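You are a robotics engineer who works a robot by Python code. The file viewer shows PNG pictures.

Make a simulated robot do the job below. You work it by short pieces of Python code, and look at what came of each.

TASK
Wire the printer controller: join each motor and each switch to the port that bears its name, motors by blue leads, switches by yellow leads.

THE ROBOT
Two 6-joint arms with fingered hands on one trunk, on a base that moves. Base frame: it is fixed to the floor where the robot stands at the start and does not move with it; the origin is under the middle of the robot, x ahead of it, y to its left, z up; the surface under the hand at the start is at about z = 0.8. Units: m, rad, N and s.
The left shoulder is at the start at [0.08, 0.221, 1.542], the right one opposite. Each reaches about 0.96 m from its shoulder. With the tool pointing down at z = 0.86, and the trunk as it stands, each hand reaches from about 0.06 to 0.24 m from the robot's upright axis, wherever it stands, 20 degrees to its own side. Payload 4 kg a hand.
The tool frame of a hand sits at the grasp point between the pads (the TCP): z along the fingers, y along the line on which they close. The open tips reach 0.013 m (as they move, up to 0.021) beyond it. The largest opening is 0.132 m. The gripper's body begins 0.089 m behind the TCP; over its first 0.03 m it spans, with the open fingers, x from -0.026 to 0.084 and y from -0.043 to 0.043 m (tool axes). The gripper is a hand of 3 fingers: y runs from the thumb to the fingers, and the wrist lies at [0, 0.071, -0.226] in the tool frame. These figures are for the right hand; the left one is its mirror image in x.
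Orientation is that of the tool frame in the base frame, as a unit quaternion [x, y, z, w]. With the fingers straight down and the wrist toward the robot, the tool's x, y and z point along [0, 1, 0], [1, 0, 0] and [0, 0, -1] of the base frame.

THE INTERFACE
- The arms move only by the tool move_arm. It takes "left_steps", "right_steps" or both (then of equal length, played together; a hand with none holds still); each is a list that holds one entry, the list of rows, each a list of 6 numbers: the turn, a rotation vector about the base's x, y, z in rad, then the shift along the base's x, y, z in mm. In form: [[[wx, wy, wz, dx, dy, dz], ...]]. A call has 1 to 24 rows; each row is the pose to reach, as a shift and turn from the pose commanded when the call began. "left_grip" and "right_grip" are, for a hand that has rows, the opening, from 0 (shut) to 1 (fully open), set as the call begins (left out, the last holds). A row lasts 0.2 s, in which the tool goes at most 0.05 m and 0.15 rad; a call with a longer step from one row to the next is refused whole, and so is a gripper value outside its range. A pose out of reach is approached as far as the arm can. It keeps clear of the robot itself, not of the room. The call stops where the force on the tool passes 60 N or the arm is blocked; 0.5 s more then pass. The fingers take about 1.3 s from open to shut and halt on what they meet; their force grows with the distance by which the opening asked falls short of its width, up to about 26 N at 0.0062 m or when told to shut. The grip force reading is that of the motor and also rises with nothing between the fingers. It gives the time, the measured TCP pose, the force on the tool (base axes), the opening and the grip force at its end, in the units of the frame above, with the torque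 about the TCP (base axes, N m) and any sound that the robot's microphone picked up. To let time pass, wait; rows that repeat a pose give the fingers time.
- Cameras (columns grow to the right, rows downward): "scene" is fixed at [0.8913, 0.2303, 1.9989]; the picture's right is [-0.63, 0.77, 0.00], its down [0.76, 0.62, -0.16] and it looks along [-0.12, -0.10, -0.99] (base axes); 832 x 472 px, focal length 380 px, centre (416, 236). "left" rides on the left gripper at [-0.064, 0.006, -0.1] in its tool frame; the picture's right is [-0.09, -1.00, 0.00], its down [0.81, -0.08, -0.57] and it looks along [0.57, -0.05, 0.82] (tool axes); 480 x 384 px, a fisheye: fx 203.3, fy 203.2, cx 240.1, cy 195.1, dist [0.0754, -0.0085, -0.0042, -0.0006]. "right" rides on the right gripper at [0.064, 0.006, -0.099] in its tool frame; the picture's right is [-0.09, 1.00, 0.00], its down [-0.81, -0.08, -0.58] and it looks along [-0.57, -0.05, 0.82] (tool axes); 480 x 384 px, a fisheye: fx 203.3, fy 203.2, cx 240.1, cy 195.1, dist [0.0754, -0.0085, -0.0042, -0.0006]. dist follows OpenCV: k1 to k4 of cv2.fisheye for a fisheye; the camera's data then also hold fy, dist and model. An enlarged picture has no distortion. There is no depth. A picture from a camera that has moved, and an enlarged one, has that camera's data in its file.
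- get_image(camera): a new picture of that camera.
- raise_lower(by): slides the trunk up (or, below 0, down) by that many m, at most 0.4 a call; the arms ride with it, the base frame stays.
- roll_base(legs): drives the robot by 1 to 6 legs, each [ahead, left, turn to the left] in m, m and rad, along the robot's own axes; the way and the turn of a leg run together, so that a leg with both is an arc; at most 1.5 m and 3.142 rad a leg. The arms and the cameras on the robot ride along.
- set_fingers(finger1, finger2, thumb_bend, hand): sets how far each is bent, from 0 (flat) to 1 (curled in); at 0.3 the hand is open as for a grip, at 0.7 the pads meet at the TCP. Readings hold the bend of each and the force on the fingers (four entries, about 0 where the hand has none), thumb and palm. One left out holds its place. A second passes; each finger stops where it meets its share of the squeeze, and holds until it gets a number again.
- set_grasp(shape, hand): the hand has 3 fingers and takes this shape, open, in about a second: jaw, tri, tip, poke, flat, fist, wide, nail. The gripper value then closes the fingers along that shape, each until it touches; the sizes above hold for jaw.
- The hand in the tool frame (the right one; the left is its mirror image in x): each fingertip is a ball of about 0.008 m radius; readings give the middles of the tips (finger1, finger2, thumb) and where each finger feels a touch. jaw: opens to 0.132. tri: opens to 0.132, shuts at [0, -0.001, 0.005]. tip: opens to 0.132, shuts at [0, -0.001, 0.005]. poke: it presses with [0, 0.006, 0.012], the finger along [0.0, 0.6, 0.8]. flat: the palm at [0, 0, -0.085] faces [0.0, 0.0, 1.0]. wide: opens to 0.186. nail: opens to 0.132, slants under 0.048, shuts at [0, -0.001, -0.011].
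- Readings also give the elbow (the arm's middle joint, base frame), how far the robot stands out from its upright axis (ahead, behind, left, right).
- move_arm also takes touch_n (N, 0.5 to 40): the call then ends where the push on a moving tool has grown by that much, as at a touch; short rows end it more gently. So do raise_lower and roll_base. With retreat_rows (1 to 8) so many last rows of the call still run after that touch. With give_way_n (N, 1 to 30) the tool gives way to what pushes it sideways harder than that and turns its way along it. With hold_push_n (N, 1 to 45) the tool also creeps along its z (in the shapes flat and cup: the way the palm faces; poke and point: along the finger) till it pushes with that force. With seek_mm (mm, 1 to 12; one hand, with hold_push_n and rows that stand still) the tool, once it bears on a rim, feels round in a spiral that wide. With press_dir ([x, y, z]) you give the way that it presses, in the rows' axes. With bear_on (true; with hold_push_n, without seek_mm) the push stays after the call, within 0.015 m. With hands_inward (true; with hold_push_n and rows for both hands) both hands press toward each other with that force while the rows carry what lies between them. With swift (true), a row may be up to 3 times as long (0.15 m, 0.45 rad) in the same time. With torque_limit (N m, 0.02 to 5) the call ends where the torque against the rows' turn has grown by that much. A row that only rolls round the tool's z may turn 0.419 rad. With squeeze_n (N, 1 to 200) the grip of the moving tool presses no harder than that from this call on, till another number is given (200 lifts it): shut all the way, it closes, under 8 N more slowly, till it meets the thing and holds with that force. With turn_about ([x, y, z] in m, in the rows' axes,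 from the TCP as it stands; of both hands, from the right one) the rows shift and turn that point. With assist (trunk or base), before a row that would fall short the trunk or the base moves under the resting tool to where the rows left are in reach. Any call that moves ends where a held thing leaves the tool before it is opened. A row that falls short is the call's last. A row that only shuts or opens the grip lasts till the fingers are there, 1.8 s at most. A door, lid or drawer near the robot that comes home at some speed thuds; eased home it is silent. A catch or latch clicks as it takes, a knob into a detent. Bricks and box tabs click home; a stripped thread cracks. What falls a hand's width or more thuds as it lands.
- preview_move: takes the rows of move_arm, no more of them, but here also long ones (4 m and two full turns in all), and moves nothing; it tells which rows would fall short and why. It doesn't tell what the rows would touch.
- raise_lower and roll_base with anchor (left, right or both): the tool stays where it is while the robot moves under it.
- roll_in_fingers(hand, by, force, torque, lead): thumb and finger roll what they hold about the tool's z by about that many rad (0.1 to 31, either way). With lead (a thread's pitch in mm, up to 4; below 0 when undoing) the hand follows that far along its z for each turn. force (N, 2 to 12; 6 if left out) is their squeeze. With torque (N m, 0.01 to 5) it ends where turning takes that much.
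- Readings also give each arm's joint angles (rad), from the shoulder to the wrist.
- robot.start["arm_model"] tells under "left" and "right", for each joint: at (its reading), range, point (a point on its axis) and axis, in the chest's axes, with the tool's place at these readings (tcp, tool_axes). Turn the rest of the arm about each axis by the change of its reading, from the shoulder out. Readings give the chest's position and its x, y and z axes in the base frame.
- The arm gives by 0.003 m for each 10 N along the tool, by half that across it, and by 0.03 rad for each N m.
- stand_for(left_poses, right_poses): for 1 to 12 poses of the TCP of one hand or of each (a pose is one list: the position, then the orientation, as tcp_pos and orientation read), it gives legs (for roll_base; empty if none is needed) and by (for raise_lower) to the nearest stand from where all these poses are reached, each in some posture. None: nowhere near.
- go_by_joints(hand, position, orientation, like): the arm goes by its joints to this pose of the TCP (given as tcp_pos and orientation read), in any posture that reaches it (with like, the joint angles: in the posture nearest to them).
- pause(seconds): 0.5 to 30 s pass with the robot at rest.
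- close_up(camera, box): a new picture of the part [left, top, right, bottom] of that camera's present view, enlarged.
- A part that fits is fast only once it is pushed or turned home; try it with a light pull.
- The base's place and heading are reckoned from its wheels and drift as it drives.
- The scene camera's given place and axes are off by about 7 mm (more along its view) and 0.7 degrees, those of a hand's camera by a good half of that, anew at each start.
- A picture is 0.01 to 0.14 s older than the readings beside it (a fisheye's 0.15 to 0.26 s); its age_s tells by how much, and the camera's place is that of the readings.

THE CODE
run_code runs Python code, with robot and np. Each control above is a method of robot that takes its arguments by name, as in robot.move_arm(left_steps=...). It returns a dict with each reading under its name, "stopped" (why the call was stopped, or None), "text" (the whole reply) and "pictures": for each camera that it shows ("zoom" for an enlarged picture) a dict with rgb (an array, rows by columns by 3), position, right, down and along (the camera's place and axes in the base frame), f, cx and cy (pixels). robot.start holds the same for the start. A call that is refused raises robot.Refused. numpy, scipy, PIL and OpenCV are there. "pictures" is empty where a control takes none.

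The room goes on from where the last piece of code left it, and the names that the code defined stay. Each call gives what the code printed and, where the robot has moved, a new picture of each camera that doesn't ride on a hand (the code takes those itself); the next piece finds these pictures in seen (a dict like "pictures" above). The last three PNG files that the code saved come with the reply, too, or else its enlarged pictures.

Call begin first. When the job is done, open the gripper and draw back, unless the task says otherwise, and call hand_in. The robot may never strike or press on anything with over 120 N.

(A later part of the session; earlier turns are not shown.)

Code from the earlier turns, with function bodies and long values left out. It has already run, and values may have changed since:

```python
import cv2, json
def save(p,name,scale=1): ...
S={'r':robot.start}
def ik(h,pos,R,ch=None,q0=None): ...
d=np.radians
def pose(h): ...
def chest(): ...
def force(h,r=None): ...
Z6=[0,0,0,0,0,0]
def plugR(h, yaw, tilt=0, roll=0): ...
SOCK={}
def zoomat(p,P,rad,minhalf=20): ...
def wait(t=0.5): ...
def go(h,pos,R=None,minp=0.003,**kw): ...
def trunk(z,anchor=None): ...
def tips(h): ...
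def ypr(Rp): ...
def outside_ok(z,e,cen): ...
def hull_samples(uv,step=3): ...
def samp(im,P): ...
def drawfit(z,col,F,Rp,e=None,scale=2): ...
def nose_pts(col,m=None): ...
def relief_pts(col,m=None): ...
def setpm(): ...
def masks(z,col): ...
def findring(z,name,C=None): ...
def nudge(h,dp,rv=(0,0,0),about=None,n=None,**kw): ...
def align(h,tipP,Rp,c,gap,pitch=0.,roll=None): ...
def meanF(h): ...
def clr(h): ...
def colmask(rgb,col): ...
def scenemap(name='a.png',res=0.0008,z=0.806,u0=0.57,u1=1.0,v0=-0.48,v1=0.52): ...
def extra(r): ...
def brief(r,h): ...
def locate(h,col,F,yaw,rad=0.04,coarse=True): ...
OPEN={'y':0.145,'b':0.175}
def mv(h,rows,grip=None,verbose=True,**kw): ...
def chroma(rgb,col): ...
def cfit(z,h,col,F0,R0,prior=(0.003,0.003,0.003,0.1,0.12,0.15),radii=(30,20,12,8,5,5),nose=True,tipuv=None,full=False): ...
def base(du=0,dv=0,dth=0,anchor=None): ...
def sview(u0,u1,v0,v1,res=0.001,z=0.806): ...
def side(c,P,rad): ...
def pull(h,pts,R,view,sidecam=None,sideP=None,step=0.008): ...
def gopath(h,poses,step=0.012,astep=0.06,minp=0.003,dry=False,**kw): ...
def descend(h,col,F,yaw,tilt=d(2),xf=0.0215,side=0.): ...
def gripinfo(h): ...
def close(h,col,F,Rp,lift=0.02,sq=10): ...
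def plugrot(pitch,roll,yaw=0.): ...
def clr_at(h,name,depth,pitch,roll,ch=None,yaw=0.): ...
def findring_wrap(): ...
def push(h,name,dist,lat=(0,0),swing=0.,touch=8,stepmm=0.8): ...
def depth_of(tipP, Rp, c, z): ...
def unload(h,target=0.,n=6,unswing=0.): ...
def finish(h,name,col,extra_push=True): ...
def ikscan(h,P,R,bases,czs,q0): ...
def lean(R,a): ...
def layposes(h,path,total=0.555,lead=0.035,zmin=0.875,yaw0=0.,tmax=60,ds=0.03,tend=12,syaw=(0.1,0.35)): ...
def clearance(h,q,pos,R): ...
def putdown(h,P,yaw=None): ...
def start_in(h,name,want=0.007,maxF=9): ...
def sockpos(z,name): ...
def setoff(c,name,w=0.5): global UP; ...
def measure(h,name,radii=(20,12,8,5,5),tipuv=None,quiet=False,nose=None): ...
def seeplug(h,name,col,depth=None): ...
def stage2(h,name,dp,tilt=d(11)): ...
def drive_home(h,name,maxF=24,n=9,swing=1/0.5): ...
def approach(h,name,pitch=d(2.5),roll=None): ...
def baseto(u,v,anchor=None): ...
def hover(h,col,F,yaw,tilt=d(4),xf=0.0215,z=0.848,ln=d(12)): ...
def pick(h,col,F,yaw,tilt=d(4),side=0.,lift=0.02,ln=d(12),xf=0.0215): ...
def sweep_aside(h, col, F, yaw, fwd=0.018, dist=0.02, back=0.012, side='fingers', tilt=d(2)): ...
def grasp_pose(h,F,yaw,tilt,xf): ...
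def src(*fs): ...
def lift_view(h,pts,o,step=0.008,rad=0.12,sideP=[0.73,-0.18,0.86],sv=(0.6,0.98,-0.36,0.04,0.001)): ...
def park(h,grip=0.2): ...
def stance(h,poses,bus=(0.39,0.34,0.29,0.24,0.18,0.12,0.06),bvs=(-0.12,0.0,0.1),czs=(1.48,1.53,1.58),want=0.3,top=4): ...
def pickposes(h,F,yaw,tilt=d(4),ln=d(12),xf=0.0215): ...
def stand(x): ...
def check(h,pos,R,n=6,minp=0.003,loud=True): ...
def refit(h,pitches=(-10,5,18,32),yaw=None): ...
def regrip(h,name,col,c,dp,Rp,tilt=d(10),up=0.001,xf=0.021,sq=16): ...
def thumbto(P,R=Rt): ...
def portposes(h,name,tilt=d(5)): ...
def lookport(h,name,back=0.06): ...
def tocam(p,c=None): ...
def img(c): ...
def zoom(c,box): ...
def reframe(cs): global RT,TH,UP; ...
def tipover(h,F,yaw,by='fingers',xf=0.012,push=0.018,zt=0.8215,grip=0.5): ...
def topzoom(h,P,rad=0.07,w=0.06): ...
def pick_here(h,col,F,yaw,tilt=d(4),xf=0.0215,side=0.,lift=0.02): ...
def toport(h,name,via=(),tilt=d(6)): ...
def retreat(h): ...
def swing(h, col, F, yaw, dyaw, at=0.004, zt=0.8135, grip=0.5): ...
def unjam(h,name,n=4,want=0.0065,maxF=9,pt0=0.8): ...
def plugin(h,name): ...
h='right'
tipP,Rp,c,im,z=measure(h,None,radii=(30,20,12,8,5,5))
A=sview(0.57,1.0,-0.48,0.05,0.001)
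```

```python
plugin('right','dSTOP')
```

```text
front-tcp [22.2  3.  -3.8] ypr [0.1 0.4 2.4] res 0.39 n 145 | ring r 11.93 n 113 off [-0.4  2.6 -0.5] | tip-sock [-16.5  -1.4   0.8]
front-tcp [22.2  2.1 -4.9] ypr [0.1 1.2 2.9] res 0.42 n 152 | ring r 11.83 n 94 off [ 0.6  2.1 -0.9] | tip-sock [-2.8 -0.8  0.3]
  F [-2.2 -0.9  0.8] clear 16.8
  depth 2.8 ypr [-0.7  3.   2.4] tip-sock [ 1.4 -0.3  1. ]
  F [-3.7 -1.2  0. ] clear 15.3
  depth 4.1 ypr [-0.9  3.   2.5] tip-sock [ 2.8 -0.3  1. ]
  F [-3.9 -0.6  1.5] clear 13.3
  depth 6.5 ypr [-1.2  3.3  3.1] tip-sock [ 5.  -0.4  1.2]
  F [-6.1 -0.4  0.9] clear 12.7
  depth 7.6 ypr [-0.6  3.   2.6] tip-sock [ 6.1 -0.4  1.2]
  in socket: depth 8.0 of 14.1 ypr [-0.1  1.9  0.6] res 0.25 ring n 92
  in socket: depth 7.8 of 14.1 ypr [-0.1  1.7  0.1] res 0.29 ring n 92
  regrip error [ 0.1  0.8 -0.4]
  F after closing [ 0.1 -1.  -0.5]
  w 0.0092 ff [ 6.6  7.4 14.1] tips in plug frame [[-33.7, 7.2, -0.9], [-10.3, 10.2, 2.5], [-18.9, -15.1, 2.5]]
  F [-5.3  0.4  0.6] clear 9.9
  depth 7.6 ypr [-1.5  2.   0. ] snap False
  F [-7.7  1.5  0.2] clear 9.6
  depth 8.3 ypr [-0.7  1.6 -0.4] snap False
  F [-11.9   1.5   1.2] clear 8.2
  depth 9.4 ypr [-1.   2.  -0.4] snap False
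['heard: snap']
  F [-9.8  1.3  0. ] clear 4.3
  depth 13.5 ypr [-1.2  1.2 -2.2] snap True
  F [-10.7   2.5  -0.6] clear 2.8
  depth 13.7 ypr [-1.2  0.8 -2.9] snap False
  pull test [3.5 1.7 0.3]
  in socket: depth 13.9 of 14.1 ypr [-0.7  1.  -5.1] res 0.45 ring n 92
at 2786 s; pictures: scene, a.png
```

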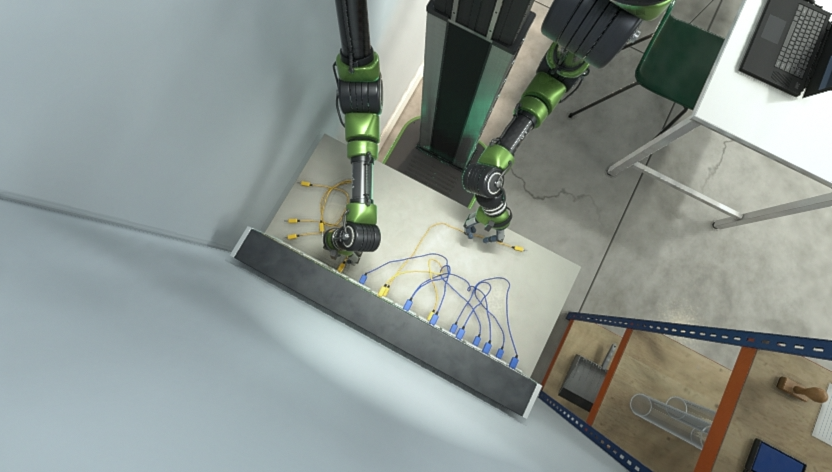

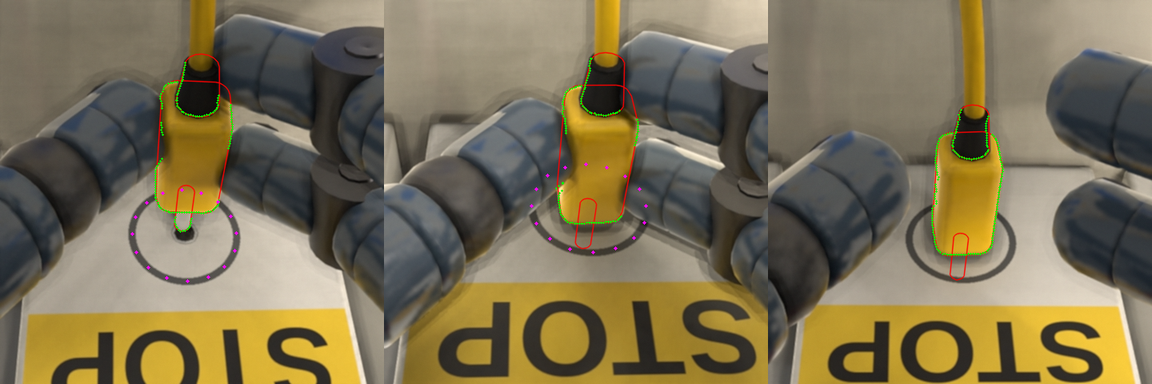

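```python
h='right'
p,R=pose(h); go(h,[0.86,p[1],0.93],R,step=0.02); park('right')
go(h,[0.62,-0.40,1.0],plugR(h,0,d(10)),step=0.03)
A=sview(0.57,1.0,-0.48,0.05,0.0005); save(A,'a.png')
```

```text
CHECK FAIL right [ 0.62 -0.4   1.  ] clear [0.2722 0.1174 0.0431] margin 0.13 q [-0.07 -0.6   0.    2.43 -0.71 -1.67 -1.58]
Traceback (most recent call last):
  File "code257", line 3, in <module>
    go(h,[0.62,-0.40,1.0],plugR(h,0,d(10)),step=0.03)
    ~~^^^^^^^^^^^^^^^^^^^^^^^^^^^^^^^^^^^^^^^^^^^^^^^
  File "code27", line 35, in go
    if not check(h,pos,R,minp=minp): raise Halt('check')
                                     ^^^^^^^^^^^^^^^^^^^
Halt: check
at 2790 s; pictures: scene
```

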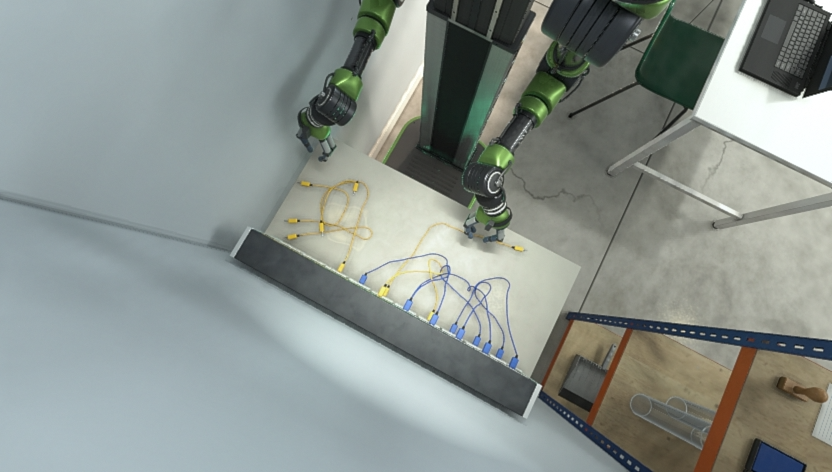

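```python
A=sview(0.57,1.0,-0.48,0.05,0.0005); save(A,'a.png')
```

```text
at 2790 s; pictures: a.png
```

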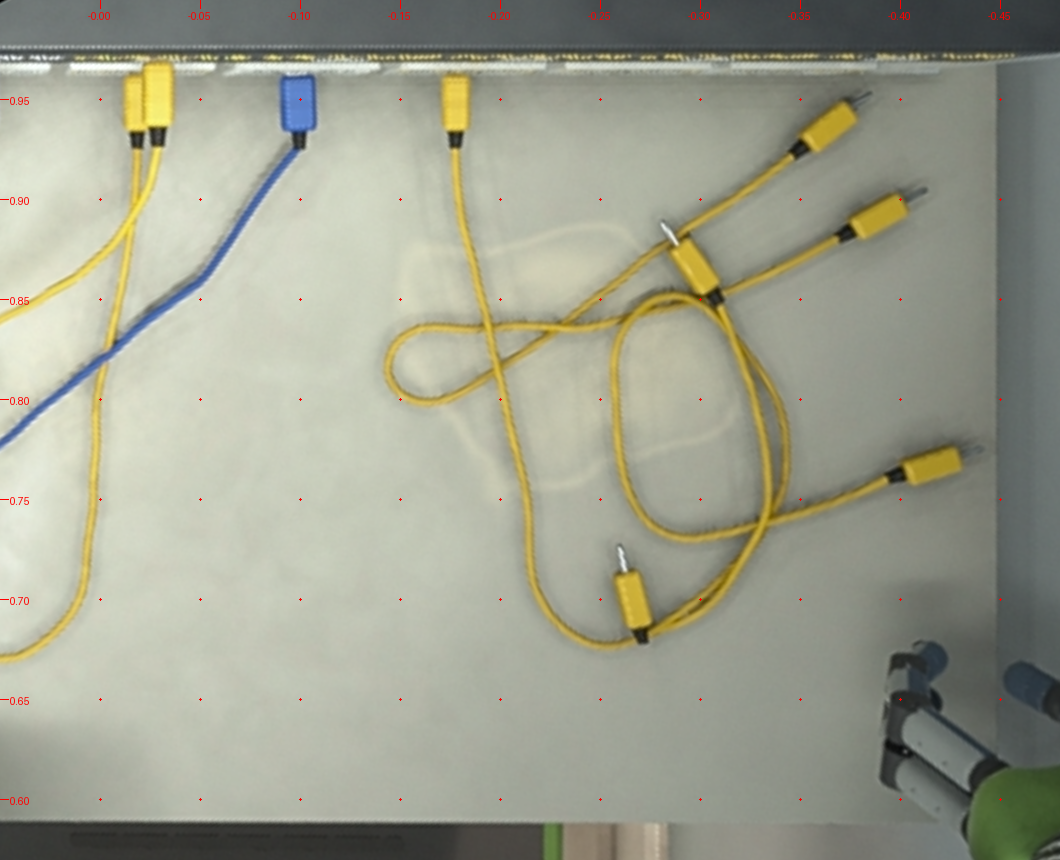

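```python
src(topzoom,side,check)
h='right'
go(h,[0.715,-0.30,0.89],plugR(h,0,d(5)),step=0.03,grip=0.5); wait(0.6)
p=img(h); z1=zoomat(p,np.array([0.70,-0.29,0.806]),0.07)
go(h,[0.84,-0.30,0.89],plugR(h,0,d(8)),step=0.03); wait(0.6)
p=img(h); z2=zoomat(p,np.array([0.86,-0.30,0.806]),0.07)
save(np.hstack([z1['rgb'][::-1,::-1],z2['rgb'][::-1,::-1]]),'a.png',1.4)
```

```text
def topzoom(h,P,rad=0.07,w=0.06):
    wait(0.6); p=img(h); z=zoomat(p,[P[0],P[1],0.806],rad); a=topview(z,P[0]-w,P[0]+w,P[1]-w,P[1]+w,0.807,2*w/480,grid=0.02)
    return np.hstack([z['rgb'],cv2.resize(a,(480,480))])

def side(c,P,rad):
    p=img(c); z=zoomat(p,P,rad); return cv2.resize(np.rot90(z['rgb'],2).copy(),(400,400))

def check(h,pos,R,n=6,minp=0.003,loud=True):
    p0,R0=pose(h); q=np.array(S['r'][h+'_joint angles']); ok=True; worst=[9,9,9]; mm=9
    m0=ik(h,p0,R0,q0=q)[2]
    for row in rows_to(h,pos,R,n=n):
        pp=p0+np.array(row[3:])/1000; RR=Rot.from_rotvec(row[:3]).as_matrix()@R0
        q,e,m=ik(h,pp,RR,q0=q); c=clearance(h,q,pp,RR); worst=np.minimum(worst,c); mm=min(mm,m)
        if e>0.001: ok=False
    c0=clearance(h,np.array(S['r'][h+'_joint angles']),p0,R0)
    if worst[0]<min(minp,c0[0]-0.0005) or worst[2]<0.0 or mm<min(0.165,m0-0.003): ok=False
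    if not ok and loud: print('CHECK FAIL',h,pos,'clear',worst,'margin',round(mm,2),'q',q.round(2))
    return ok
at 2794 s; pictures: scene, a.png
```

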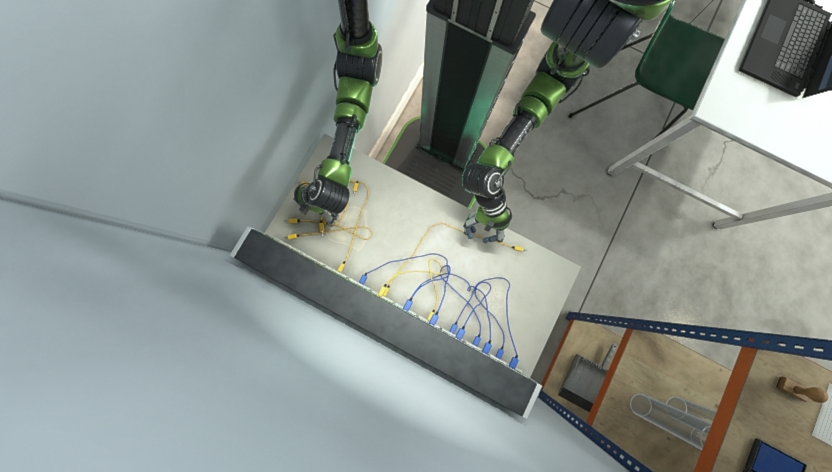

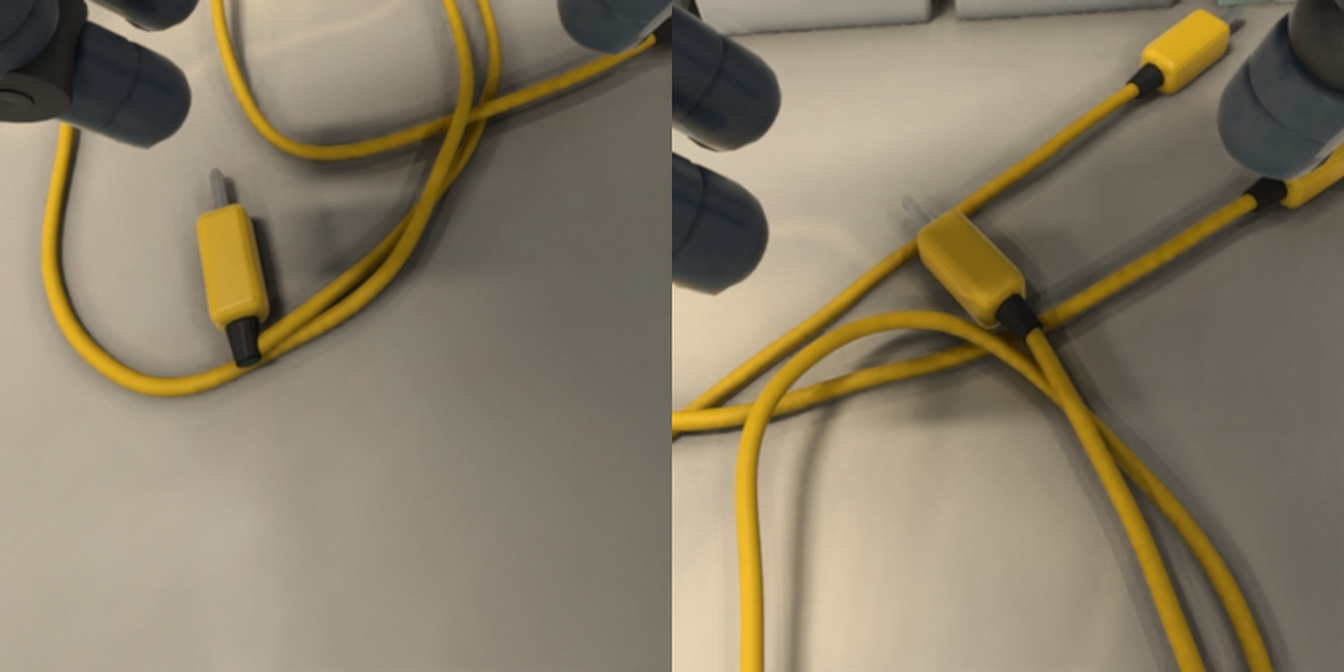

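```python
def pinchcord(h,P,yaw,op=0.22,sq=6,tilt=d(3),look=True,zl=0.8165):
    R=plugR(h,yaw,tilt)
    go(h,[P[0],P[1],0.85],R,step=0.02,astep=0.12,grip=op); wait(0.6)
    z=zoomat(img(h),np.array([P[0],P[1],0.806]),0.05)
    go(h,[P[0],P[1],0.828],R,step=0.008,touch_n=3); go(h,[P[0],P[1],zl],R,step=0.002,touch_n=3); wait(0.6)
    z1=zoomat(img(h),np.array([P[0],P[1],0.806]),0.05)
    mv(h,[Z6],grip=0,squeeze_n=sq,verbose=False); p,R=pose(h); go(h,p+[0,0,0.008],R,step=0.004); wait(0.6)
    z2=zoomat(img(h),np.array([P[0],P[1],0.81]),0.05)
    print('w',S['r'][h+'_width'],'ff',S['r'][h+'_finger forces'],'tips z',tips(h)[:,2])
    return np.hstack([z['rgb'],z1['rgb'],z2['rgb']])
h='right'
im=pinchcord(h,[0.80,-0.253],0.); save(im,'a.png',0.8)
```

```text
w 0.0001 ff [0.0, 0.1, 0.1, 0.1, 0.0, 0.1] tips z [0.8182 0.8192 0.8191]
at 2804 s; pictures: scene, a.png
```

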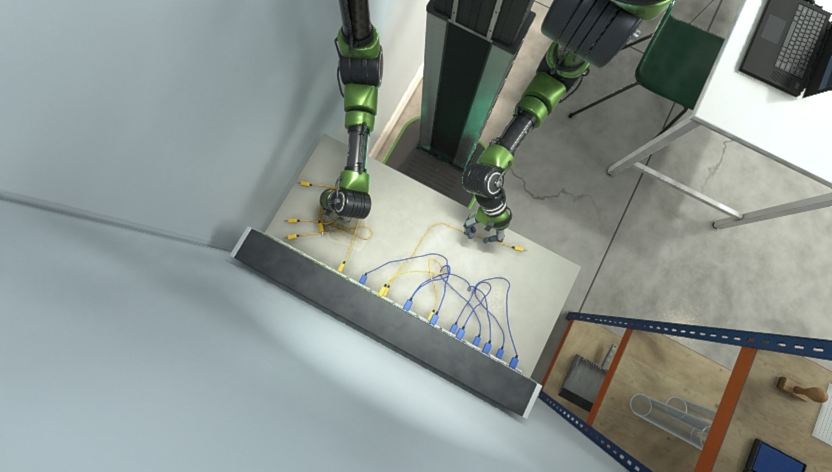

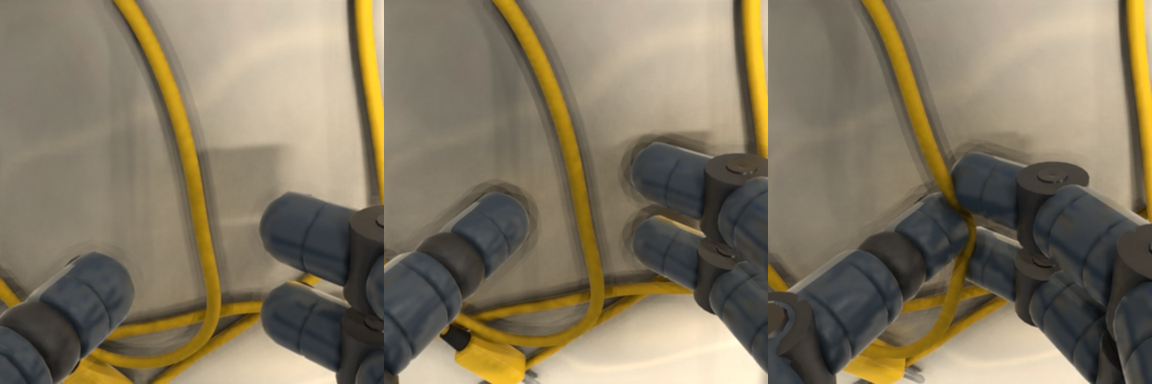

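```python
h='right'
p,R=pose(h); go(h,p+[-0.035,-0.005,0.0],R,step=0.007,touch_n=3); wait(0.6)
z=zoomat(img(h),np.array([0.82,-0.28,0.81]),0.08)
save(np.hstack([z['rgb'][::-1,::-1],cv2.resize(sview(0.62,1.0,-0.46,-0.08,0.0008),(480,480))]),'a.png',1.2)
```

```text
at 2806 s; pictures: scene, a.png
```

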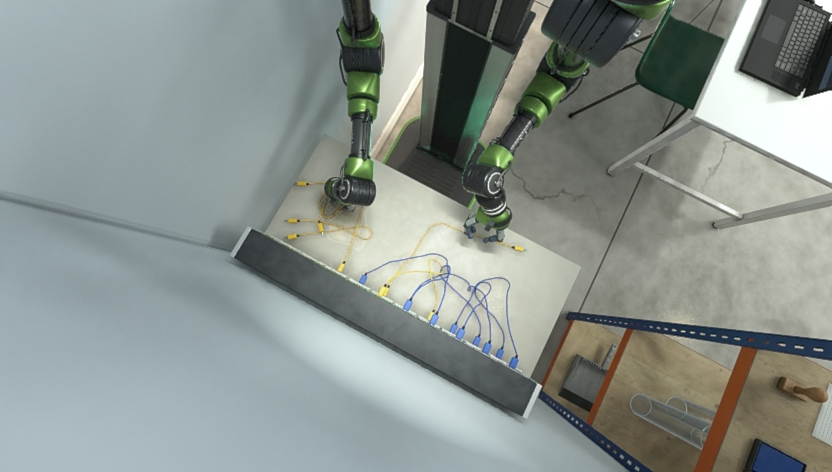

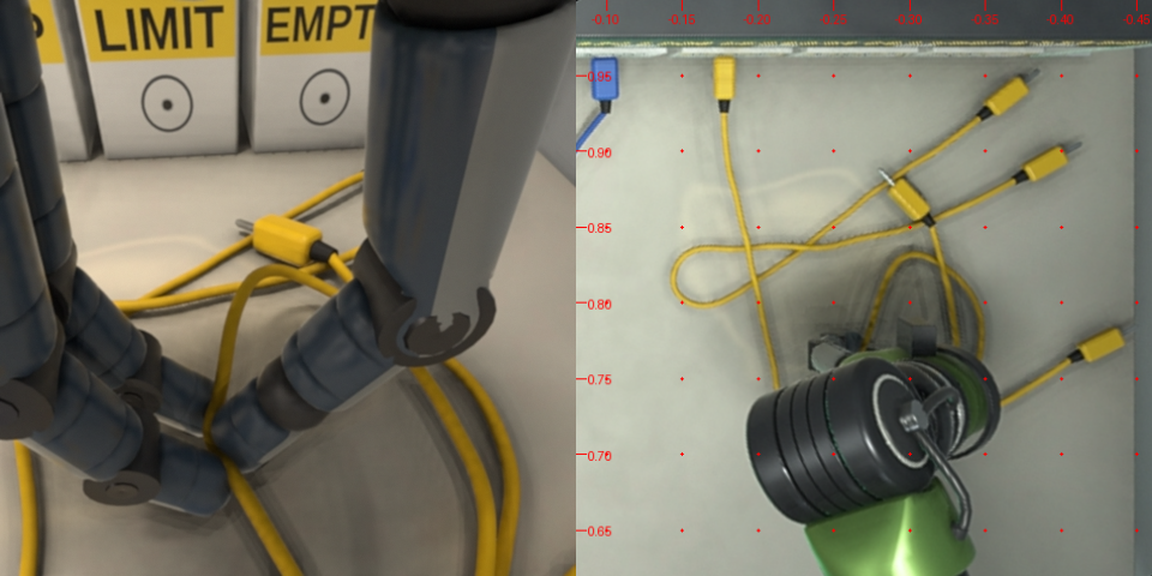

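```python
h='right'
p,R=pose(h); go(h,p+[-0.008,0.02,0.0],R,step=0.007,touch_n=3); wait(0.6)
p,R=pose(h); go(h,p+[0,0,-0.005],R,step=0.003,touch_n=3)
mv(h,[Z6],grip=0.2,verbose=False); go(h,p+[0,0,0.05],R,step=0.012)
go(h,[0.84,-0.305,0.875],plugR(h,d(25),d(6)),step=0.03); 
im=topzoom(h,[0.86,-0.30]); save(im,'a.png',1.2)
```

```text
CHECK FAIL right [ 0.7578 -0.2394  0.8757] clear [0.1649 0.0154 0.1018] margin 0.14 q [-0.5  -0.04  0.    1.65 -0.66 -1.87 -1.18]
Traceback (most recent call last):
  File "code262", line 4, in <module>
    mv(h,[Z6],grip=0.2,verbose=False); go(h,p+[0,0,0.05],R,step=0.012)
                                       ~~^^^^^^^^^^^^^^^^^^^^^^^^^^^^^
  File "code27", line 35, in go
    if not check(h,pos,R,minp=minp): raise Halt('check')
                                     ^^^^^^^^^^^^^^^^^^^
Halt: check
at 2810 s; pictures: scene
```

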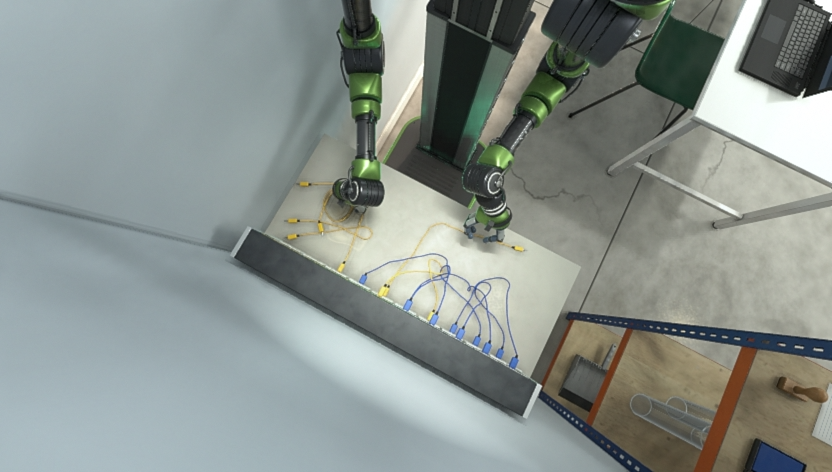

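```python
h='right'
p,R=pose(h); go(h,p+[0,0,0.025],lean(R,d(4)),step=0.008); go(h,p+[0.01,0,0.055],lean(R,d(10)),step=0.012)
go(h,[0.84,-0.305,0.875],plugR(h,d(25),d(8)),step=0.03); 
im=topzoom(h,[0.86,-0.30]); save(im,'a.png',1.2)
```

```text
at 2815 s; pictures: scene, a.png
```

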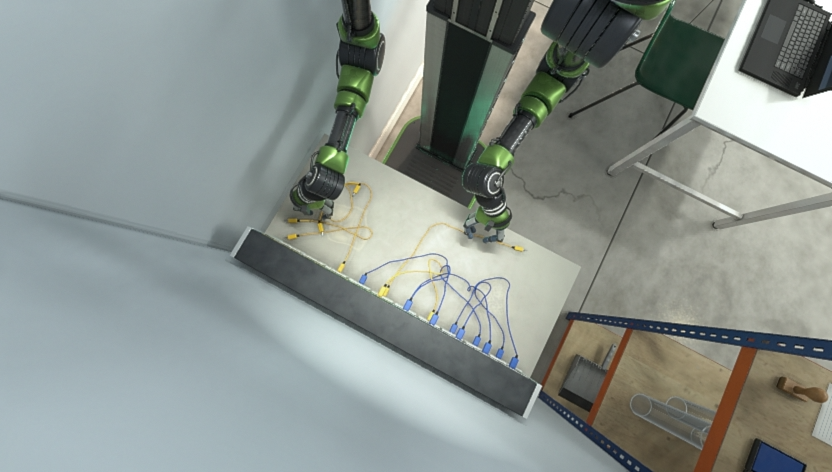

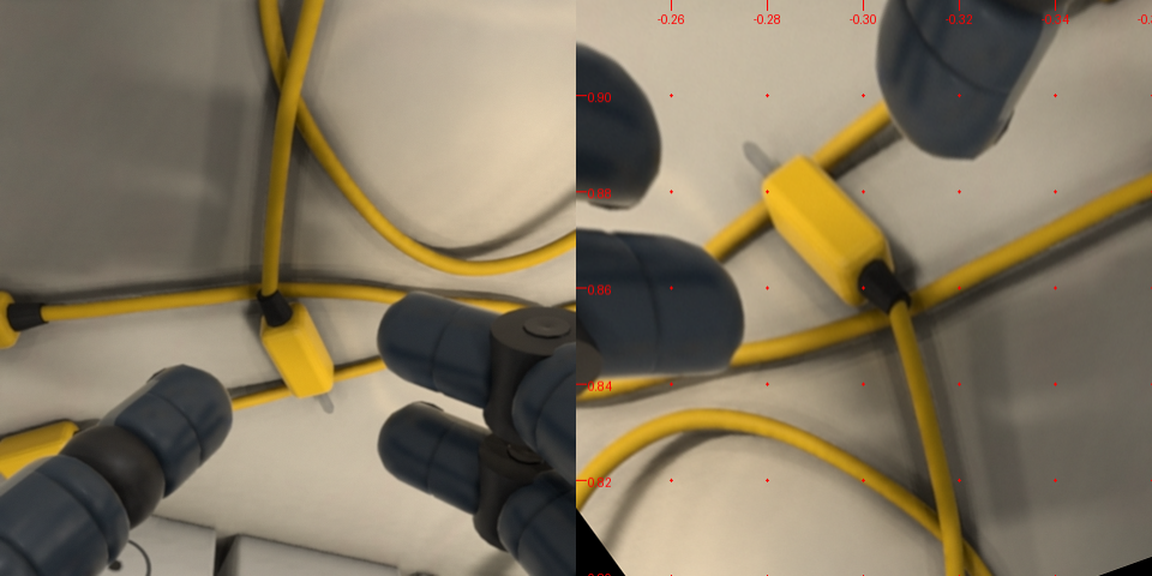

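```python
h='right'; col='y'
F=np.array([0.882,-0.2845,0.809]); yaw=d(40); xf=0.018
P,R=grasp_pose(h,F,yaw,d(4),xf)
go(h,[P[0],P[1],0.848],R,step=0.012,astep=0.12,grip=OPEN[col]+0.08); wait(0.6)
F,Rp,im0=locate(h,col,F,yaw,coarse=False); yaw=np.radians(ypr(Rp)[0])
F,Rp,im1=descend(h,col,F,yaw,tilt=d(2),xf=xf)
save(np.hstack([im0,im1]),'a.png',1.2)
```

```text
plug [ 0.8809 -0.2864  0.8067] [41.8 -6.4 -0.7] res 0.50 n 166
  plug [ 0.8814 -0.284   0.8063] [41.7 -5.8 -1.1] res 0.49 n 169
right pos [ 0.8709 -0.2976  0.8165] F [-0.5 -0.9  1.3] w 0.0202 g 0.0 stop=stopped in row 16 (right hand): the force on the tool change 
  tip heights [0.8128 0.813  0.8122] ff [0.1, 0.0, 0.1, 0.1, 0.0, 0.0] F [0.7 0.9 4.8]
  plug [ 0.8806 -0.2836  0.8062] [41.8 -1.3 -0.8] res 0.22 n 183
  plug front in tool [-16.6  -0.3  11.5] tips y [ 0.0167  0.0174 -0.0196]
at 2825 s; pictures: scene, a.png
```

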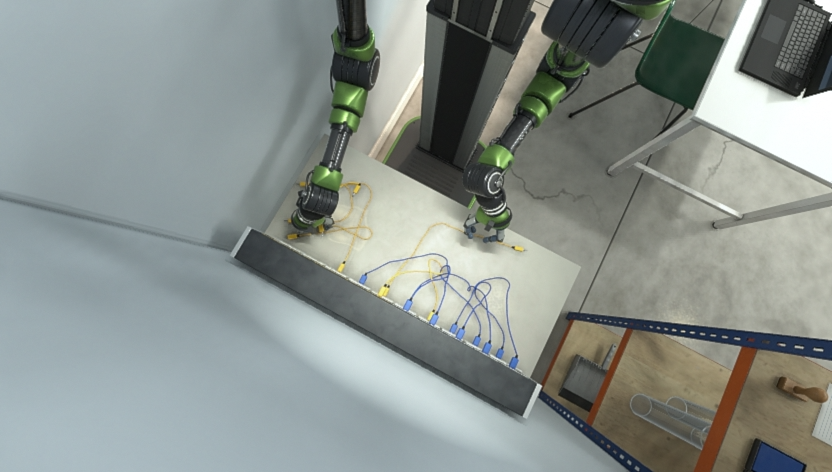

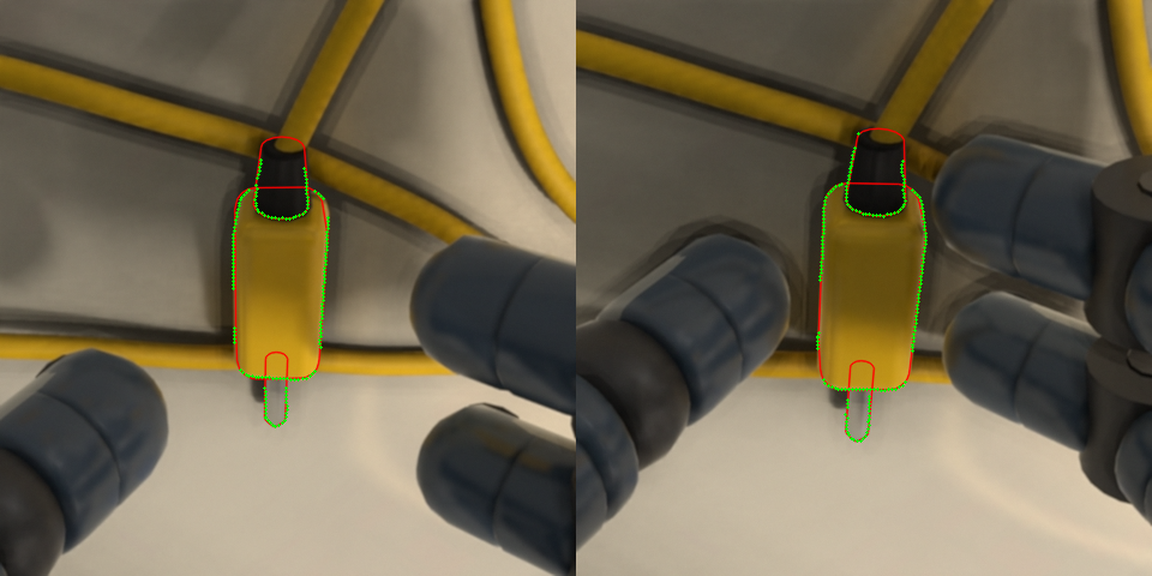

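```python
mv(h,[[0,0,0,0,0,0.7]],verbose=False)
tipP,Rp,c,im,z=close(h,col,F,Rp,lift=0.025)
save(np.hstack([im,cv2.resize(side(h,pose(h)[0],0.07),(480,480))]),'a.png',1.1)
```

```text
front-tcp [ 13.1  13.5 -11. ] ypr [38.8 -0.9 -4.7] res 0.42 n 165
  w 0.0097 ff [5.2 4.4 9.2] tips in plug frame [[-33.1, 10.9, 5.3], [-9.0, 11.1, 7.6], [-16.1, -14.7, 6.2]]
at 2829 s; pictures: scene, a.png
```

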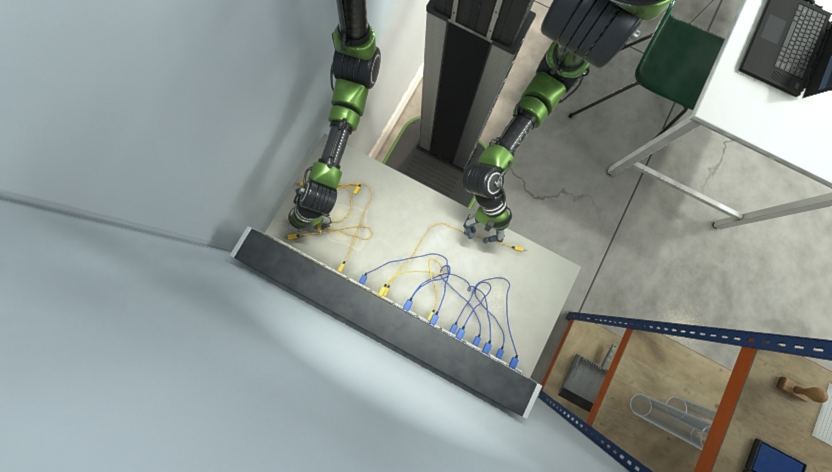

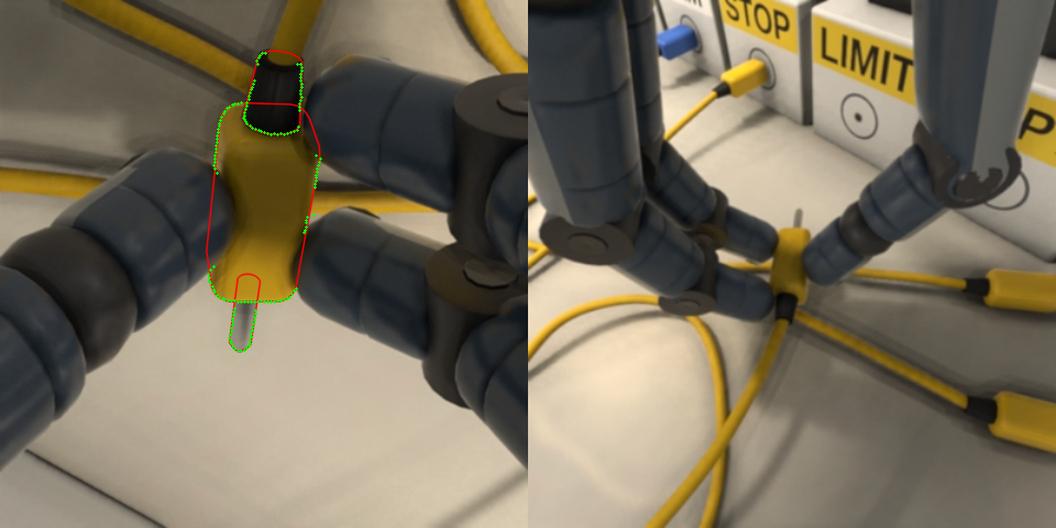

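```python
h='right'
r=gopath(h,[([0.84,-0.32,0.87],plugR(h,d(25),d(8),0.03)),([0.775,-0.345,0.88],plugR(h,d(5),d(10),0.03))],step=0.007,astep=0.06,touch_n=3); wait(0.6)
save(np.hstack([cv2.resize(side('left',[0.69,-0.27,0.82],0.10),(480,480)),cv2.resize(sview(0.58,0.96,-0.46,-0.08,0.0008),(480,480)),cv2.resize(np.rot90(img(h)['rgb'],2),(600,480))]),'a.png',1.0); print(S['r']['right_width'])
```

```text
0.0097
at 2835 s; pictures: scene, a.png
```

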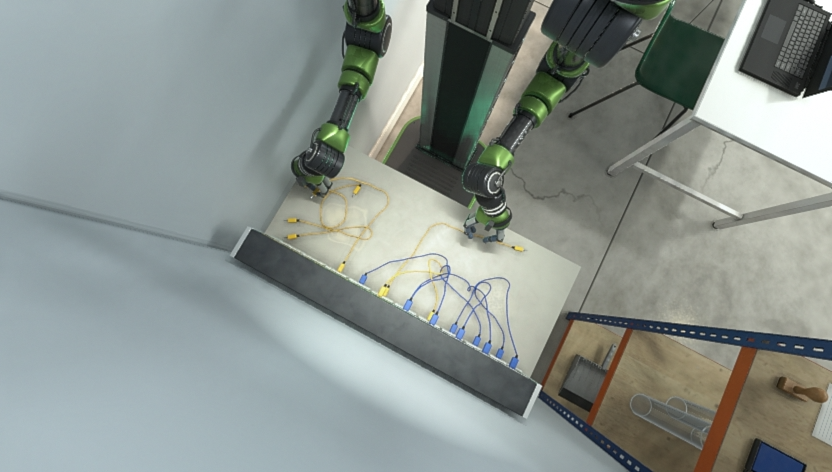

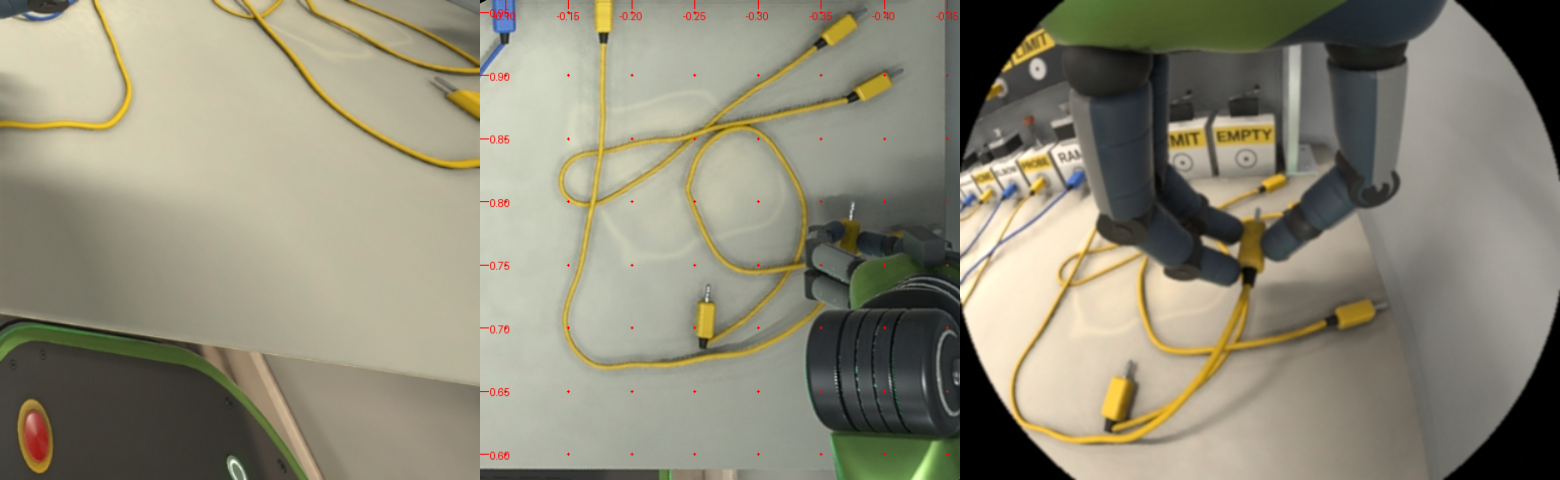

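```python
h='right'
r=gopath(h,[([0.735,-0.33,0.97],plugR(h,d(0),d(22),0.03)),([0.73,-0.20,1.0],plugR(h,d(0),d(32),0.03)),([0.76,-0.085,0.97],plugR(h,d(0),d(30),0.03)),([0.79,-0.075,0.88],plugR(h,d(0),d(18),0.03))],step=0.008,astep=0.06,touch_n=3); wait(0.6)
print(pose(h)[0],S['r']['right_width'],pose('left')[0])
save(np.hstack([cv2.resize(sview(0.58,0.98,-0.46,0.06,0.0008),(624,480)),cv2.resize(np.rot90(img(h)['rgb'],2),(600,480))]),'a.png',1.0)
```

```text
PATH FAIL [ 0.7318 -0.2459  0.9894] 0.0 0.15 [0.214 0.172 0.04 ] [-0.68 -0.33  0.    2.17 -0.84 -1.85 -0.96]
Traceback (most recent call last):
  File "code267", line 2, in <module>
    r=gopath(h,[([0.735,-0.33,0.97],plugR(h,d(0),d(22),0.03)),([0.73,-0.20,1.0],plugR(h,d(0),d(32),0.03)),([0.76,-0.085,0.97],plugR(h,d(0),d(30),0.03)),([0.79,-0.075,0.88],plugR(h,d(0),d(18),0.03))],step=0.008,astep=0.06,touch_n=3); wait(0.6)
  File "code59", line 12, in gopath
    if bad: raise Halt('path')
            ^^^^^^^^^^^^^^^^^^
Halt: path
at 2835 s; pictures: none, as the robot has not moved
```

```python
h='right'
trunk(1.58,'right')
r=gopath(h,[([0.735,-0.33,0.97],plugR(h,d(0),d(22),0.03)),([0.73,-0.20,1.0],plugR(h,d(0),d(32),0.03)),([0.76,-0.085,0.97],plugR(h,d(0),d(30),0.03)),([0.79,-0.075,0.88],plugR(h,d(0),d(18),0.03))],step=0.008,astep=0.06,touch_n=3); wait(0.6)
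print(pose(h)[0],S['r']['right_width'],pose('left')[0])
save(np.hstack([cv2.resize(sview(0.58,0.98,-0.46,0.06,0.0008),(624,480)),cv2.resize(np.rot90(img(h)['rgb'],2),(600,480))]),'a.png',1.0)
```

```text
PATH FAIL [ 0.7412 -0.1569  0.9888] 0.0 0.16 [0.205 0.171 0.071] [-0.9  -0.17  0.    1.79 -0.81 -1.85 -0.62]
Traceback (most recent call last):
  File "code268", line 3, in <module>
    r=gopath(h,[([0.735,-0.33,0.97],plugR(h,d(0),d(22),0.03)),([0.73,-0.20,1.0],plugR(h,d(0),d(32),0.03)),([0.76,-0.085,0.97],plugR(h,d(0),d(30),0.03)),([0.79,-0.075,0.88],plugR(h,d(0),d(18),0.03))],step=0.008,astep=0.06,touch_n=3); wait(0.6)
  File "code59", line 12, in gopath
    if bad: raise Halt('path')
            ^^^^^^^^^^^^^^^^^^
Halt: path
at 2837 s; pictures: scene
```

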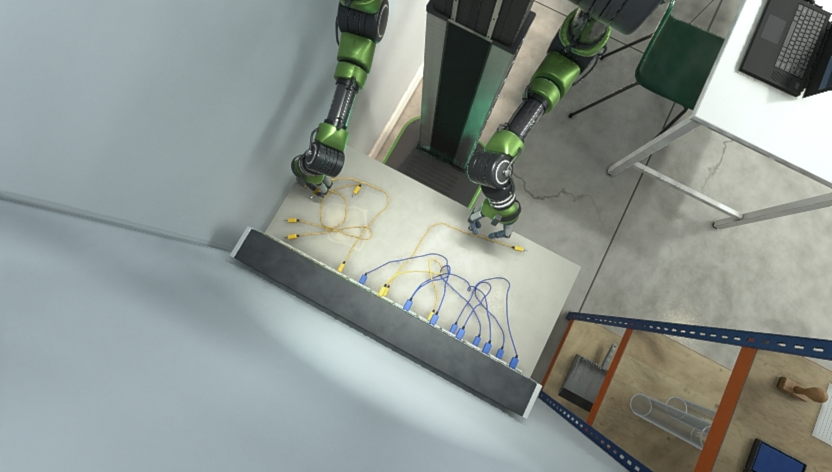

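```python
h='right'
path=[([0.735,-0.33,0.97],plugR(h,d(0),d(22),0.03)),([0.73,-0.20,1.0],plugR(h,d(0),d(32),0.03)),([0.76,-0.085,0.97],plugR(h,d(0),d(30),0.03)),([0.79,-0.075,0.88],plugR(h,d(0),d(18),0.03))]
x=stance(h,[pose(h)]+path+pickposes(h,[0.81,-0.075],0.),bus=(0.35,0.30,0.25,0.2),bvs=(-0.117,-0.05,0.02),czs=(1.58,),top=8)
```

```text
0.34 @ 0.35 0.02 1.58 | 0.41 @ 0.30 0.02 1.58
at 2837 s; pictures: none, as the robot has not moved
```

```python
h='right'
c=chest()[0]; base(0.30-c[0],0.02-c[1],anchor='right'); print(chest()[0],pose(h)[0],S['r']['right_width'])
r=gopath(h,path,step=0.008,astep=0.06,touch_n=3); wait(0.6)
print(pose(h)[0],S['r']['right_width'],pose('left')[0])
save(np.hstack([cv2.resize(sview(0.58,0.98,-0.46,0.06,0.0008),(624,480)),cv2.resize(np.rot90(img(h)['rgb'],2),(600,480))]),'a.png',1.0)
```

```text
base [0.3005 0.0234 1.5779]  
[0.3005 0.0234 1.5779] [ 0.7743 -0.3442  0.8799] 0.0096
[ 0.7909 -0.075   0.8794] 0.0092 [0.6351 0.2915 1.0028]
at 2862 s; pictures: scene, a.png
```

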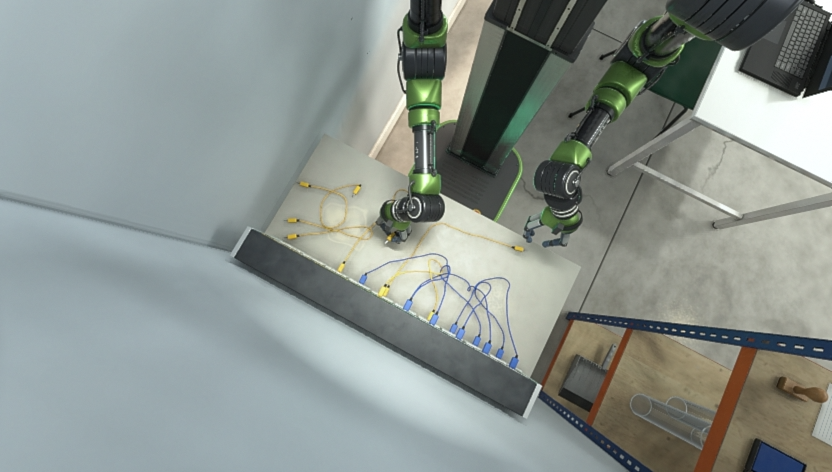

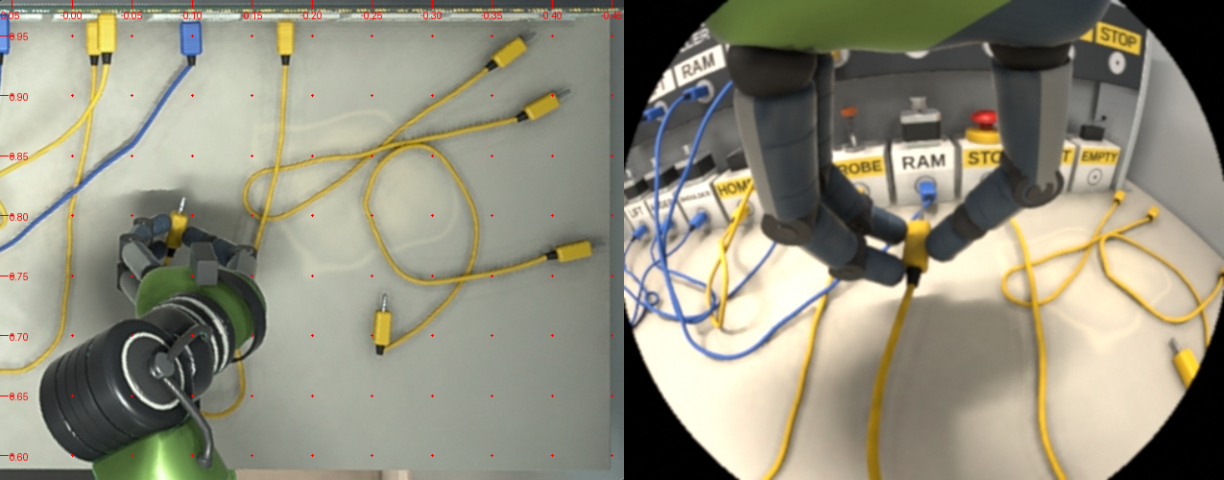

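```python
h='right'
tipP,Rp,c,im,z=measure(h,None,radii=(30,20,12,8,5,5))
F,Rp,im1=putdown(h,[0.81,-0.075],0.)
p,R=pose(h); go(h,p+[0,0,0.04],lean(R,d(8)),step=0.015)
save(np.hstack([im,im1]),'a.png',0.9)
FB=(F,Rp)
```

```text
front-tcp [21.1 -0.9 -5.8] ypr [-12.   16.8   0.9] res 0.57 n 162
right pos [ 0.7919 -0.0765  0.8166] F [-0.1  0.3  0.4] w 0.0103 g 8.2 stop=stopped in row 17 (right hand): the force on the tool change 
  plug [ 0.8196 -0.0666  0.8064] [-6.2 -0.5 -2.1] res 0.24 n 157
at 2873 s; pictures: scene, a.png
```

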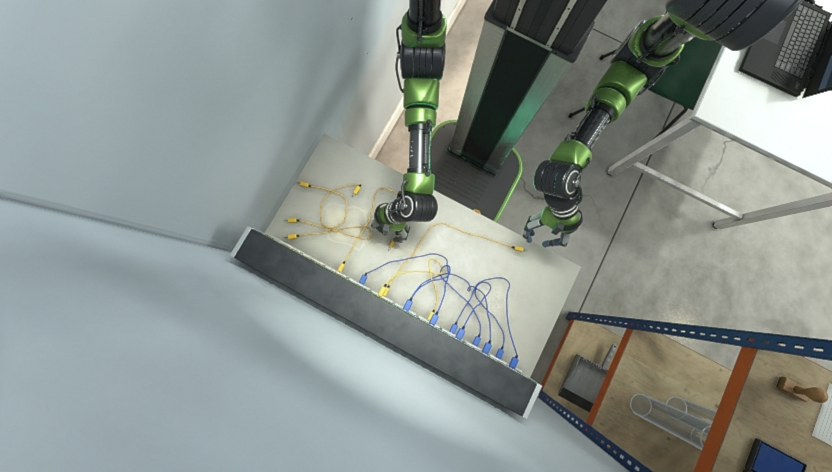

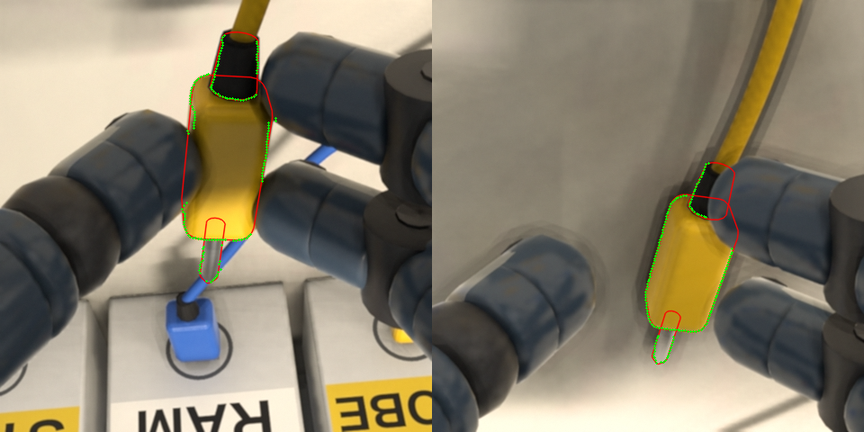

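```python
h='right'
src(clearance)
PC=pickposes(h,[0.772,-0.432],d(-83))
x=stance(h,PC,bus=(0.35,0.30,0.25,0.2),bvs=(-0.117,-0.05,0.02),czs=(1.5,1.58),top=8)
q=np.array(S['r'][h+'_joint angles'])
for P,R in PC:
    q,e,m=ik(h,np.array(P),R,None,q); print(np.round(P,3),e,m,clearance(h,q,np.array(P),R),q.round(2))
```

```text
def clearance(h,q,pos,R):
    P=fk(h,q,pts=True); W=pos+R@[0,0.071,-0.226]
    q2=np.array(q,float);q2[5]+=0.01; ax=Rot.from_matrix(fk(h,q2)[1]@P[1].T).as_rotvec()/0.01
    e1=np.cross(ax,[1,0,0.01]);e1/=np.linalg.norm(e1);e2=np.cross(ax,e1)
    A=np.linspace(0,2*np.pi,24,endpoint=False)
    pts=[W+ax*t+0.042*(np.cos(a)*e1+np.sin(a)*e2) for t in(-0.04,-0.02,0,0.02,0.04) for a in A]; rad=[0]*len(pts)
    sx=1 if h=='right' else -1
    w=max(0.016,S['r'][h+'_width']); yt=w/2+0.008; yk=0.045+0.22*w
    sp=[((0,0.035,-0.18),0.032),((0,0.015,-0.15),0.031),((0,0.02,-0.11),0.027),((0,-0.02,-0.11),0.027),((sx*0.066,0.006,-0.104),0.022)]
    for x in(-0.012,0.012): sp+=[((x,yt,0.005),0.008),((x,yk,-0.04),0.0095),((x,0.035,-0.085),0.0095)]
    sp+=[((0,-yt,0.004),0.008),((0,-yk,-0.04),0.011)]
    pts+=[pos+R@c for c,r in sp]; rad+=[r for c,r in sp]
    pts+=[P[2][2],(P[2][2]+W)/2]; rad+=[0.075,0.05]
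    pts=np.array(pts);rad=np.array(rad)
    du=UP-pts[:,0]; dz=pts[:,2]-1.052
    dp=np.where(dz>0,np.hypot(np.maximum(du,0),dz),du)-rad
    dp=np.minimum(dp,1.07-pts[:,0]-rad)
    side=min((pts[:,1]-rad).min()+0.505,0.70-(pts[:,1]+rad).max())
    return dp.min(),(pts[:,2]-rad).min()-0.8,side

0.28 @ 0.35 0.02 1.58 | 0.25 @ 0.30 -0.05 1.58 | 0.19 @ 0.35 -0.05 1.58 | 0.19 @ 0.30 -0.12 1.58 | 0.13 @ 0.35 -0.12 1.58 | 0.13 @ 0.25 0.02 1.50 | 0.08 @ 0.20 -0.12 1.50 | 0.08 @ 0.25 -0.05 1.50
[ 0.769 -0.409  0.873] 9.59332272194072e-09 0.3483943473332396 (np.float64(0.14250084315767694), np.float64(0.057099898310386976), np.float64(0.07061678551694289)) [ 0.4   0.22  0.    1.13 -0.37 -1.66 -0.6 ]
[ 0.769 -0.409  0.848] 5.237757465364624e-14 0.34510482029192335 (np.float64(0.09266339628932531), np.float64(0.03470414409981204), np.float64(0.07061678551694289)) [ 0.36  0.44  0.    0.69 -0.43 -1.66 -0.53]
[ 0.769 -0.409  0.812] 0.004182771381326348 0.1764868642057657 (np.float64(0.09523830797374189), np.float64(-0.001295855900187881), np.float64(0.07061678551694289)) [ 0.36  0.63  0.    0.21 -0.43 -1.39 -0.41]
at 2873 s; pictures: none, as the robot has not moved
```

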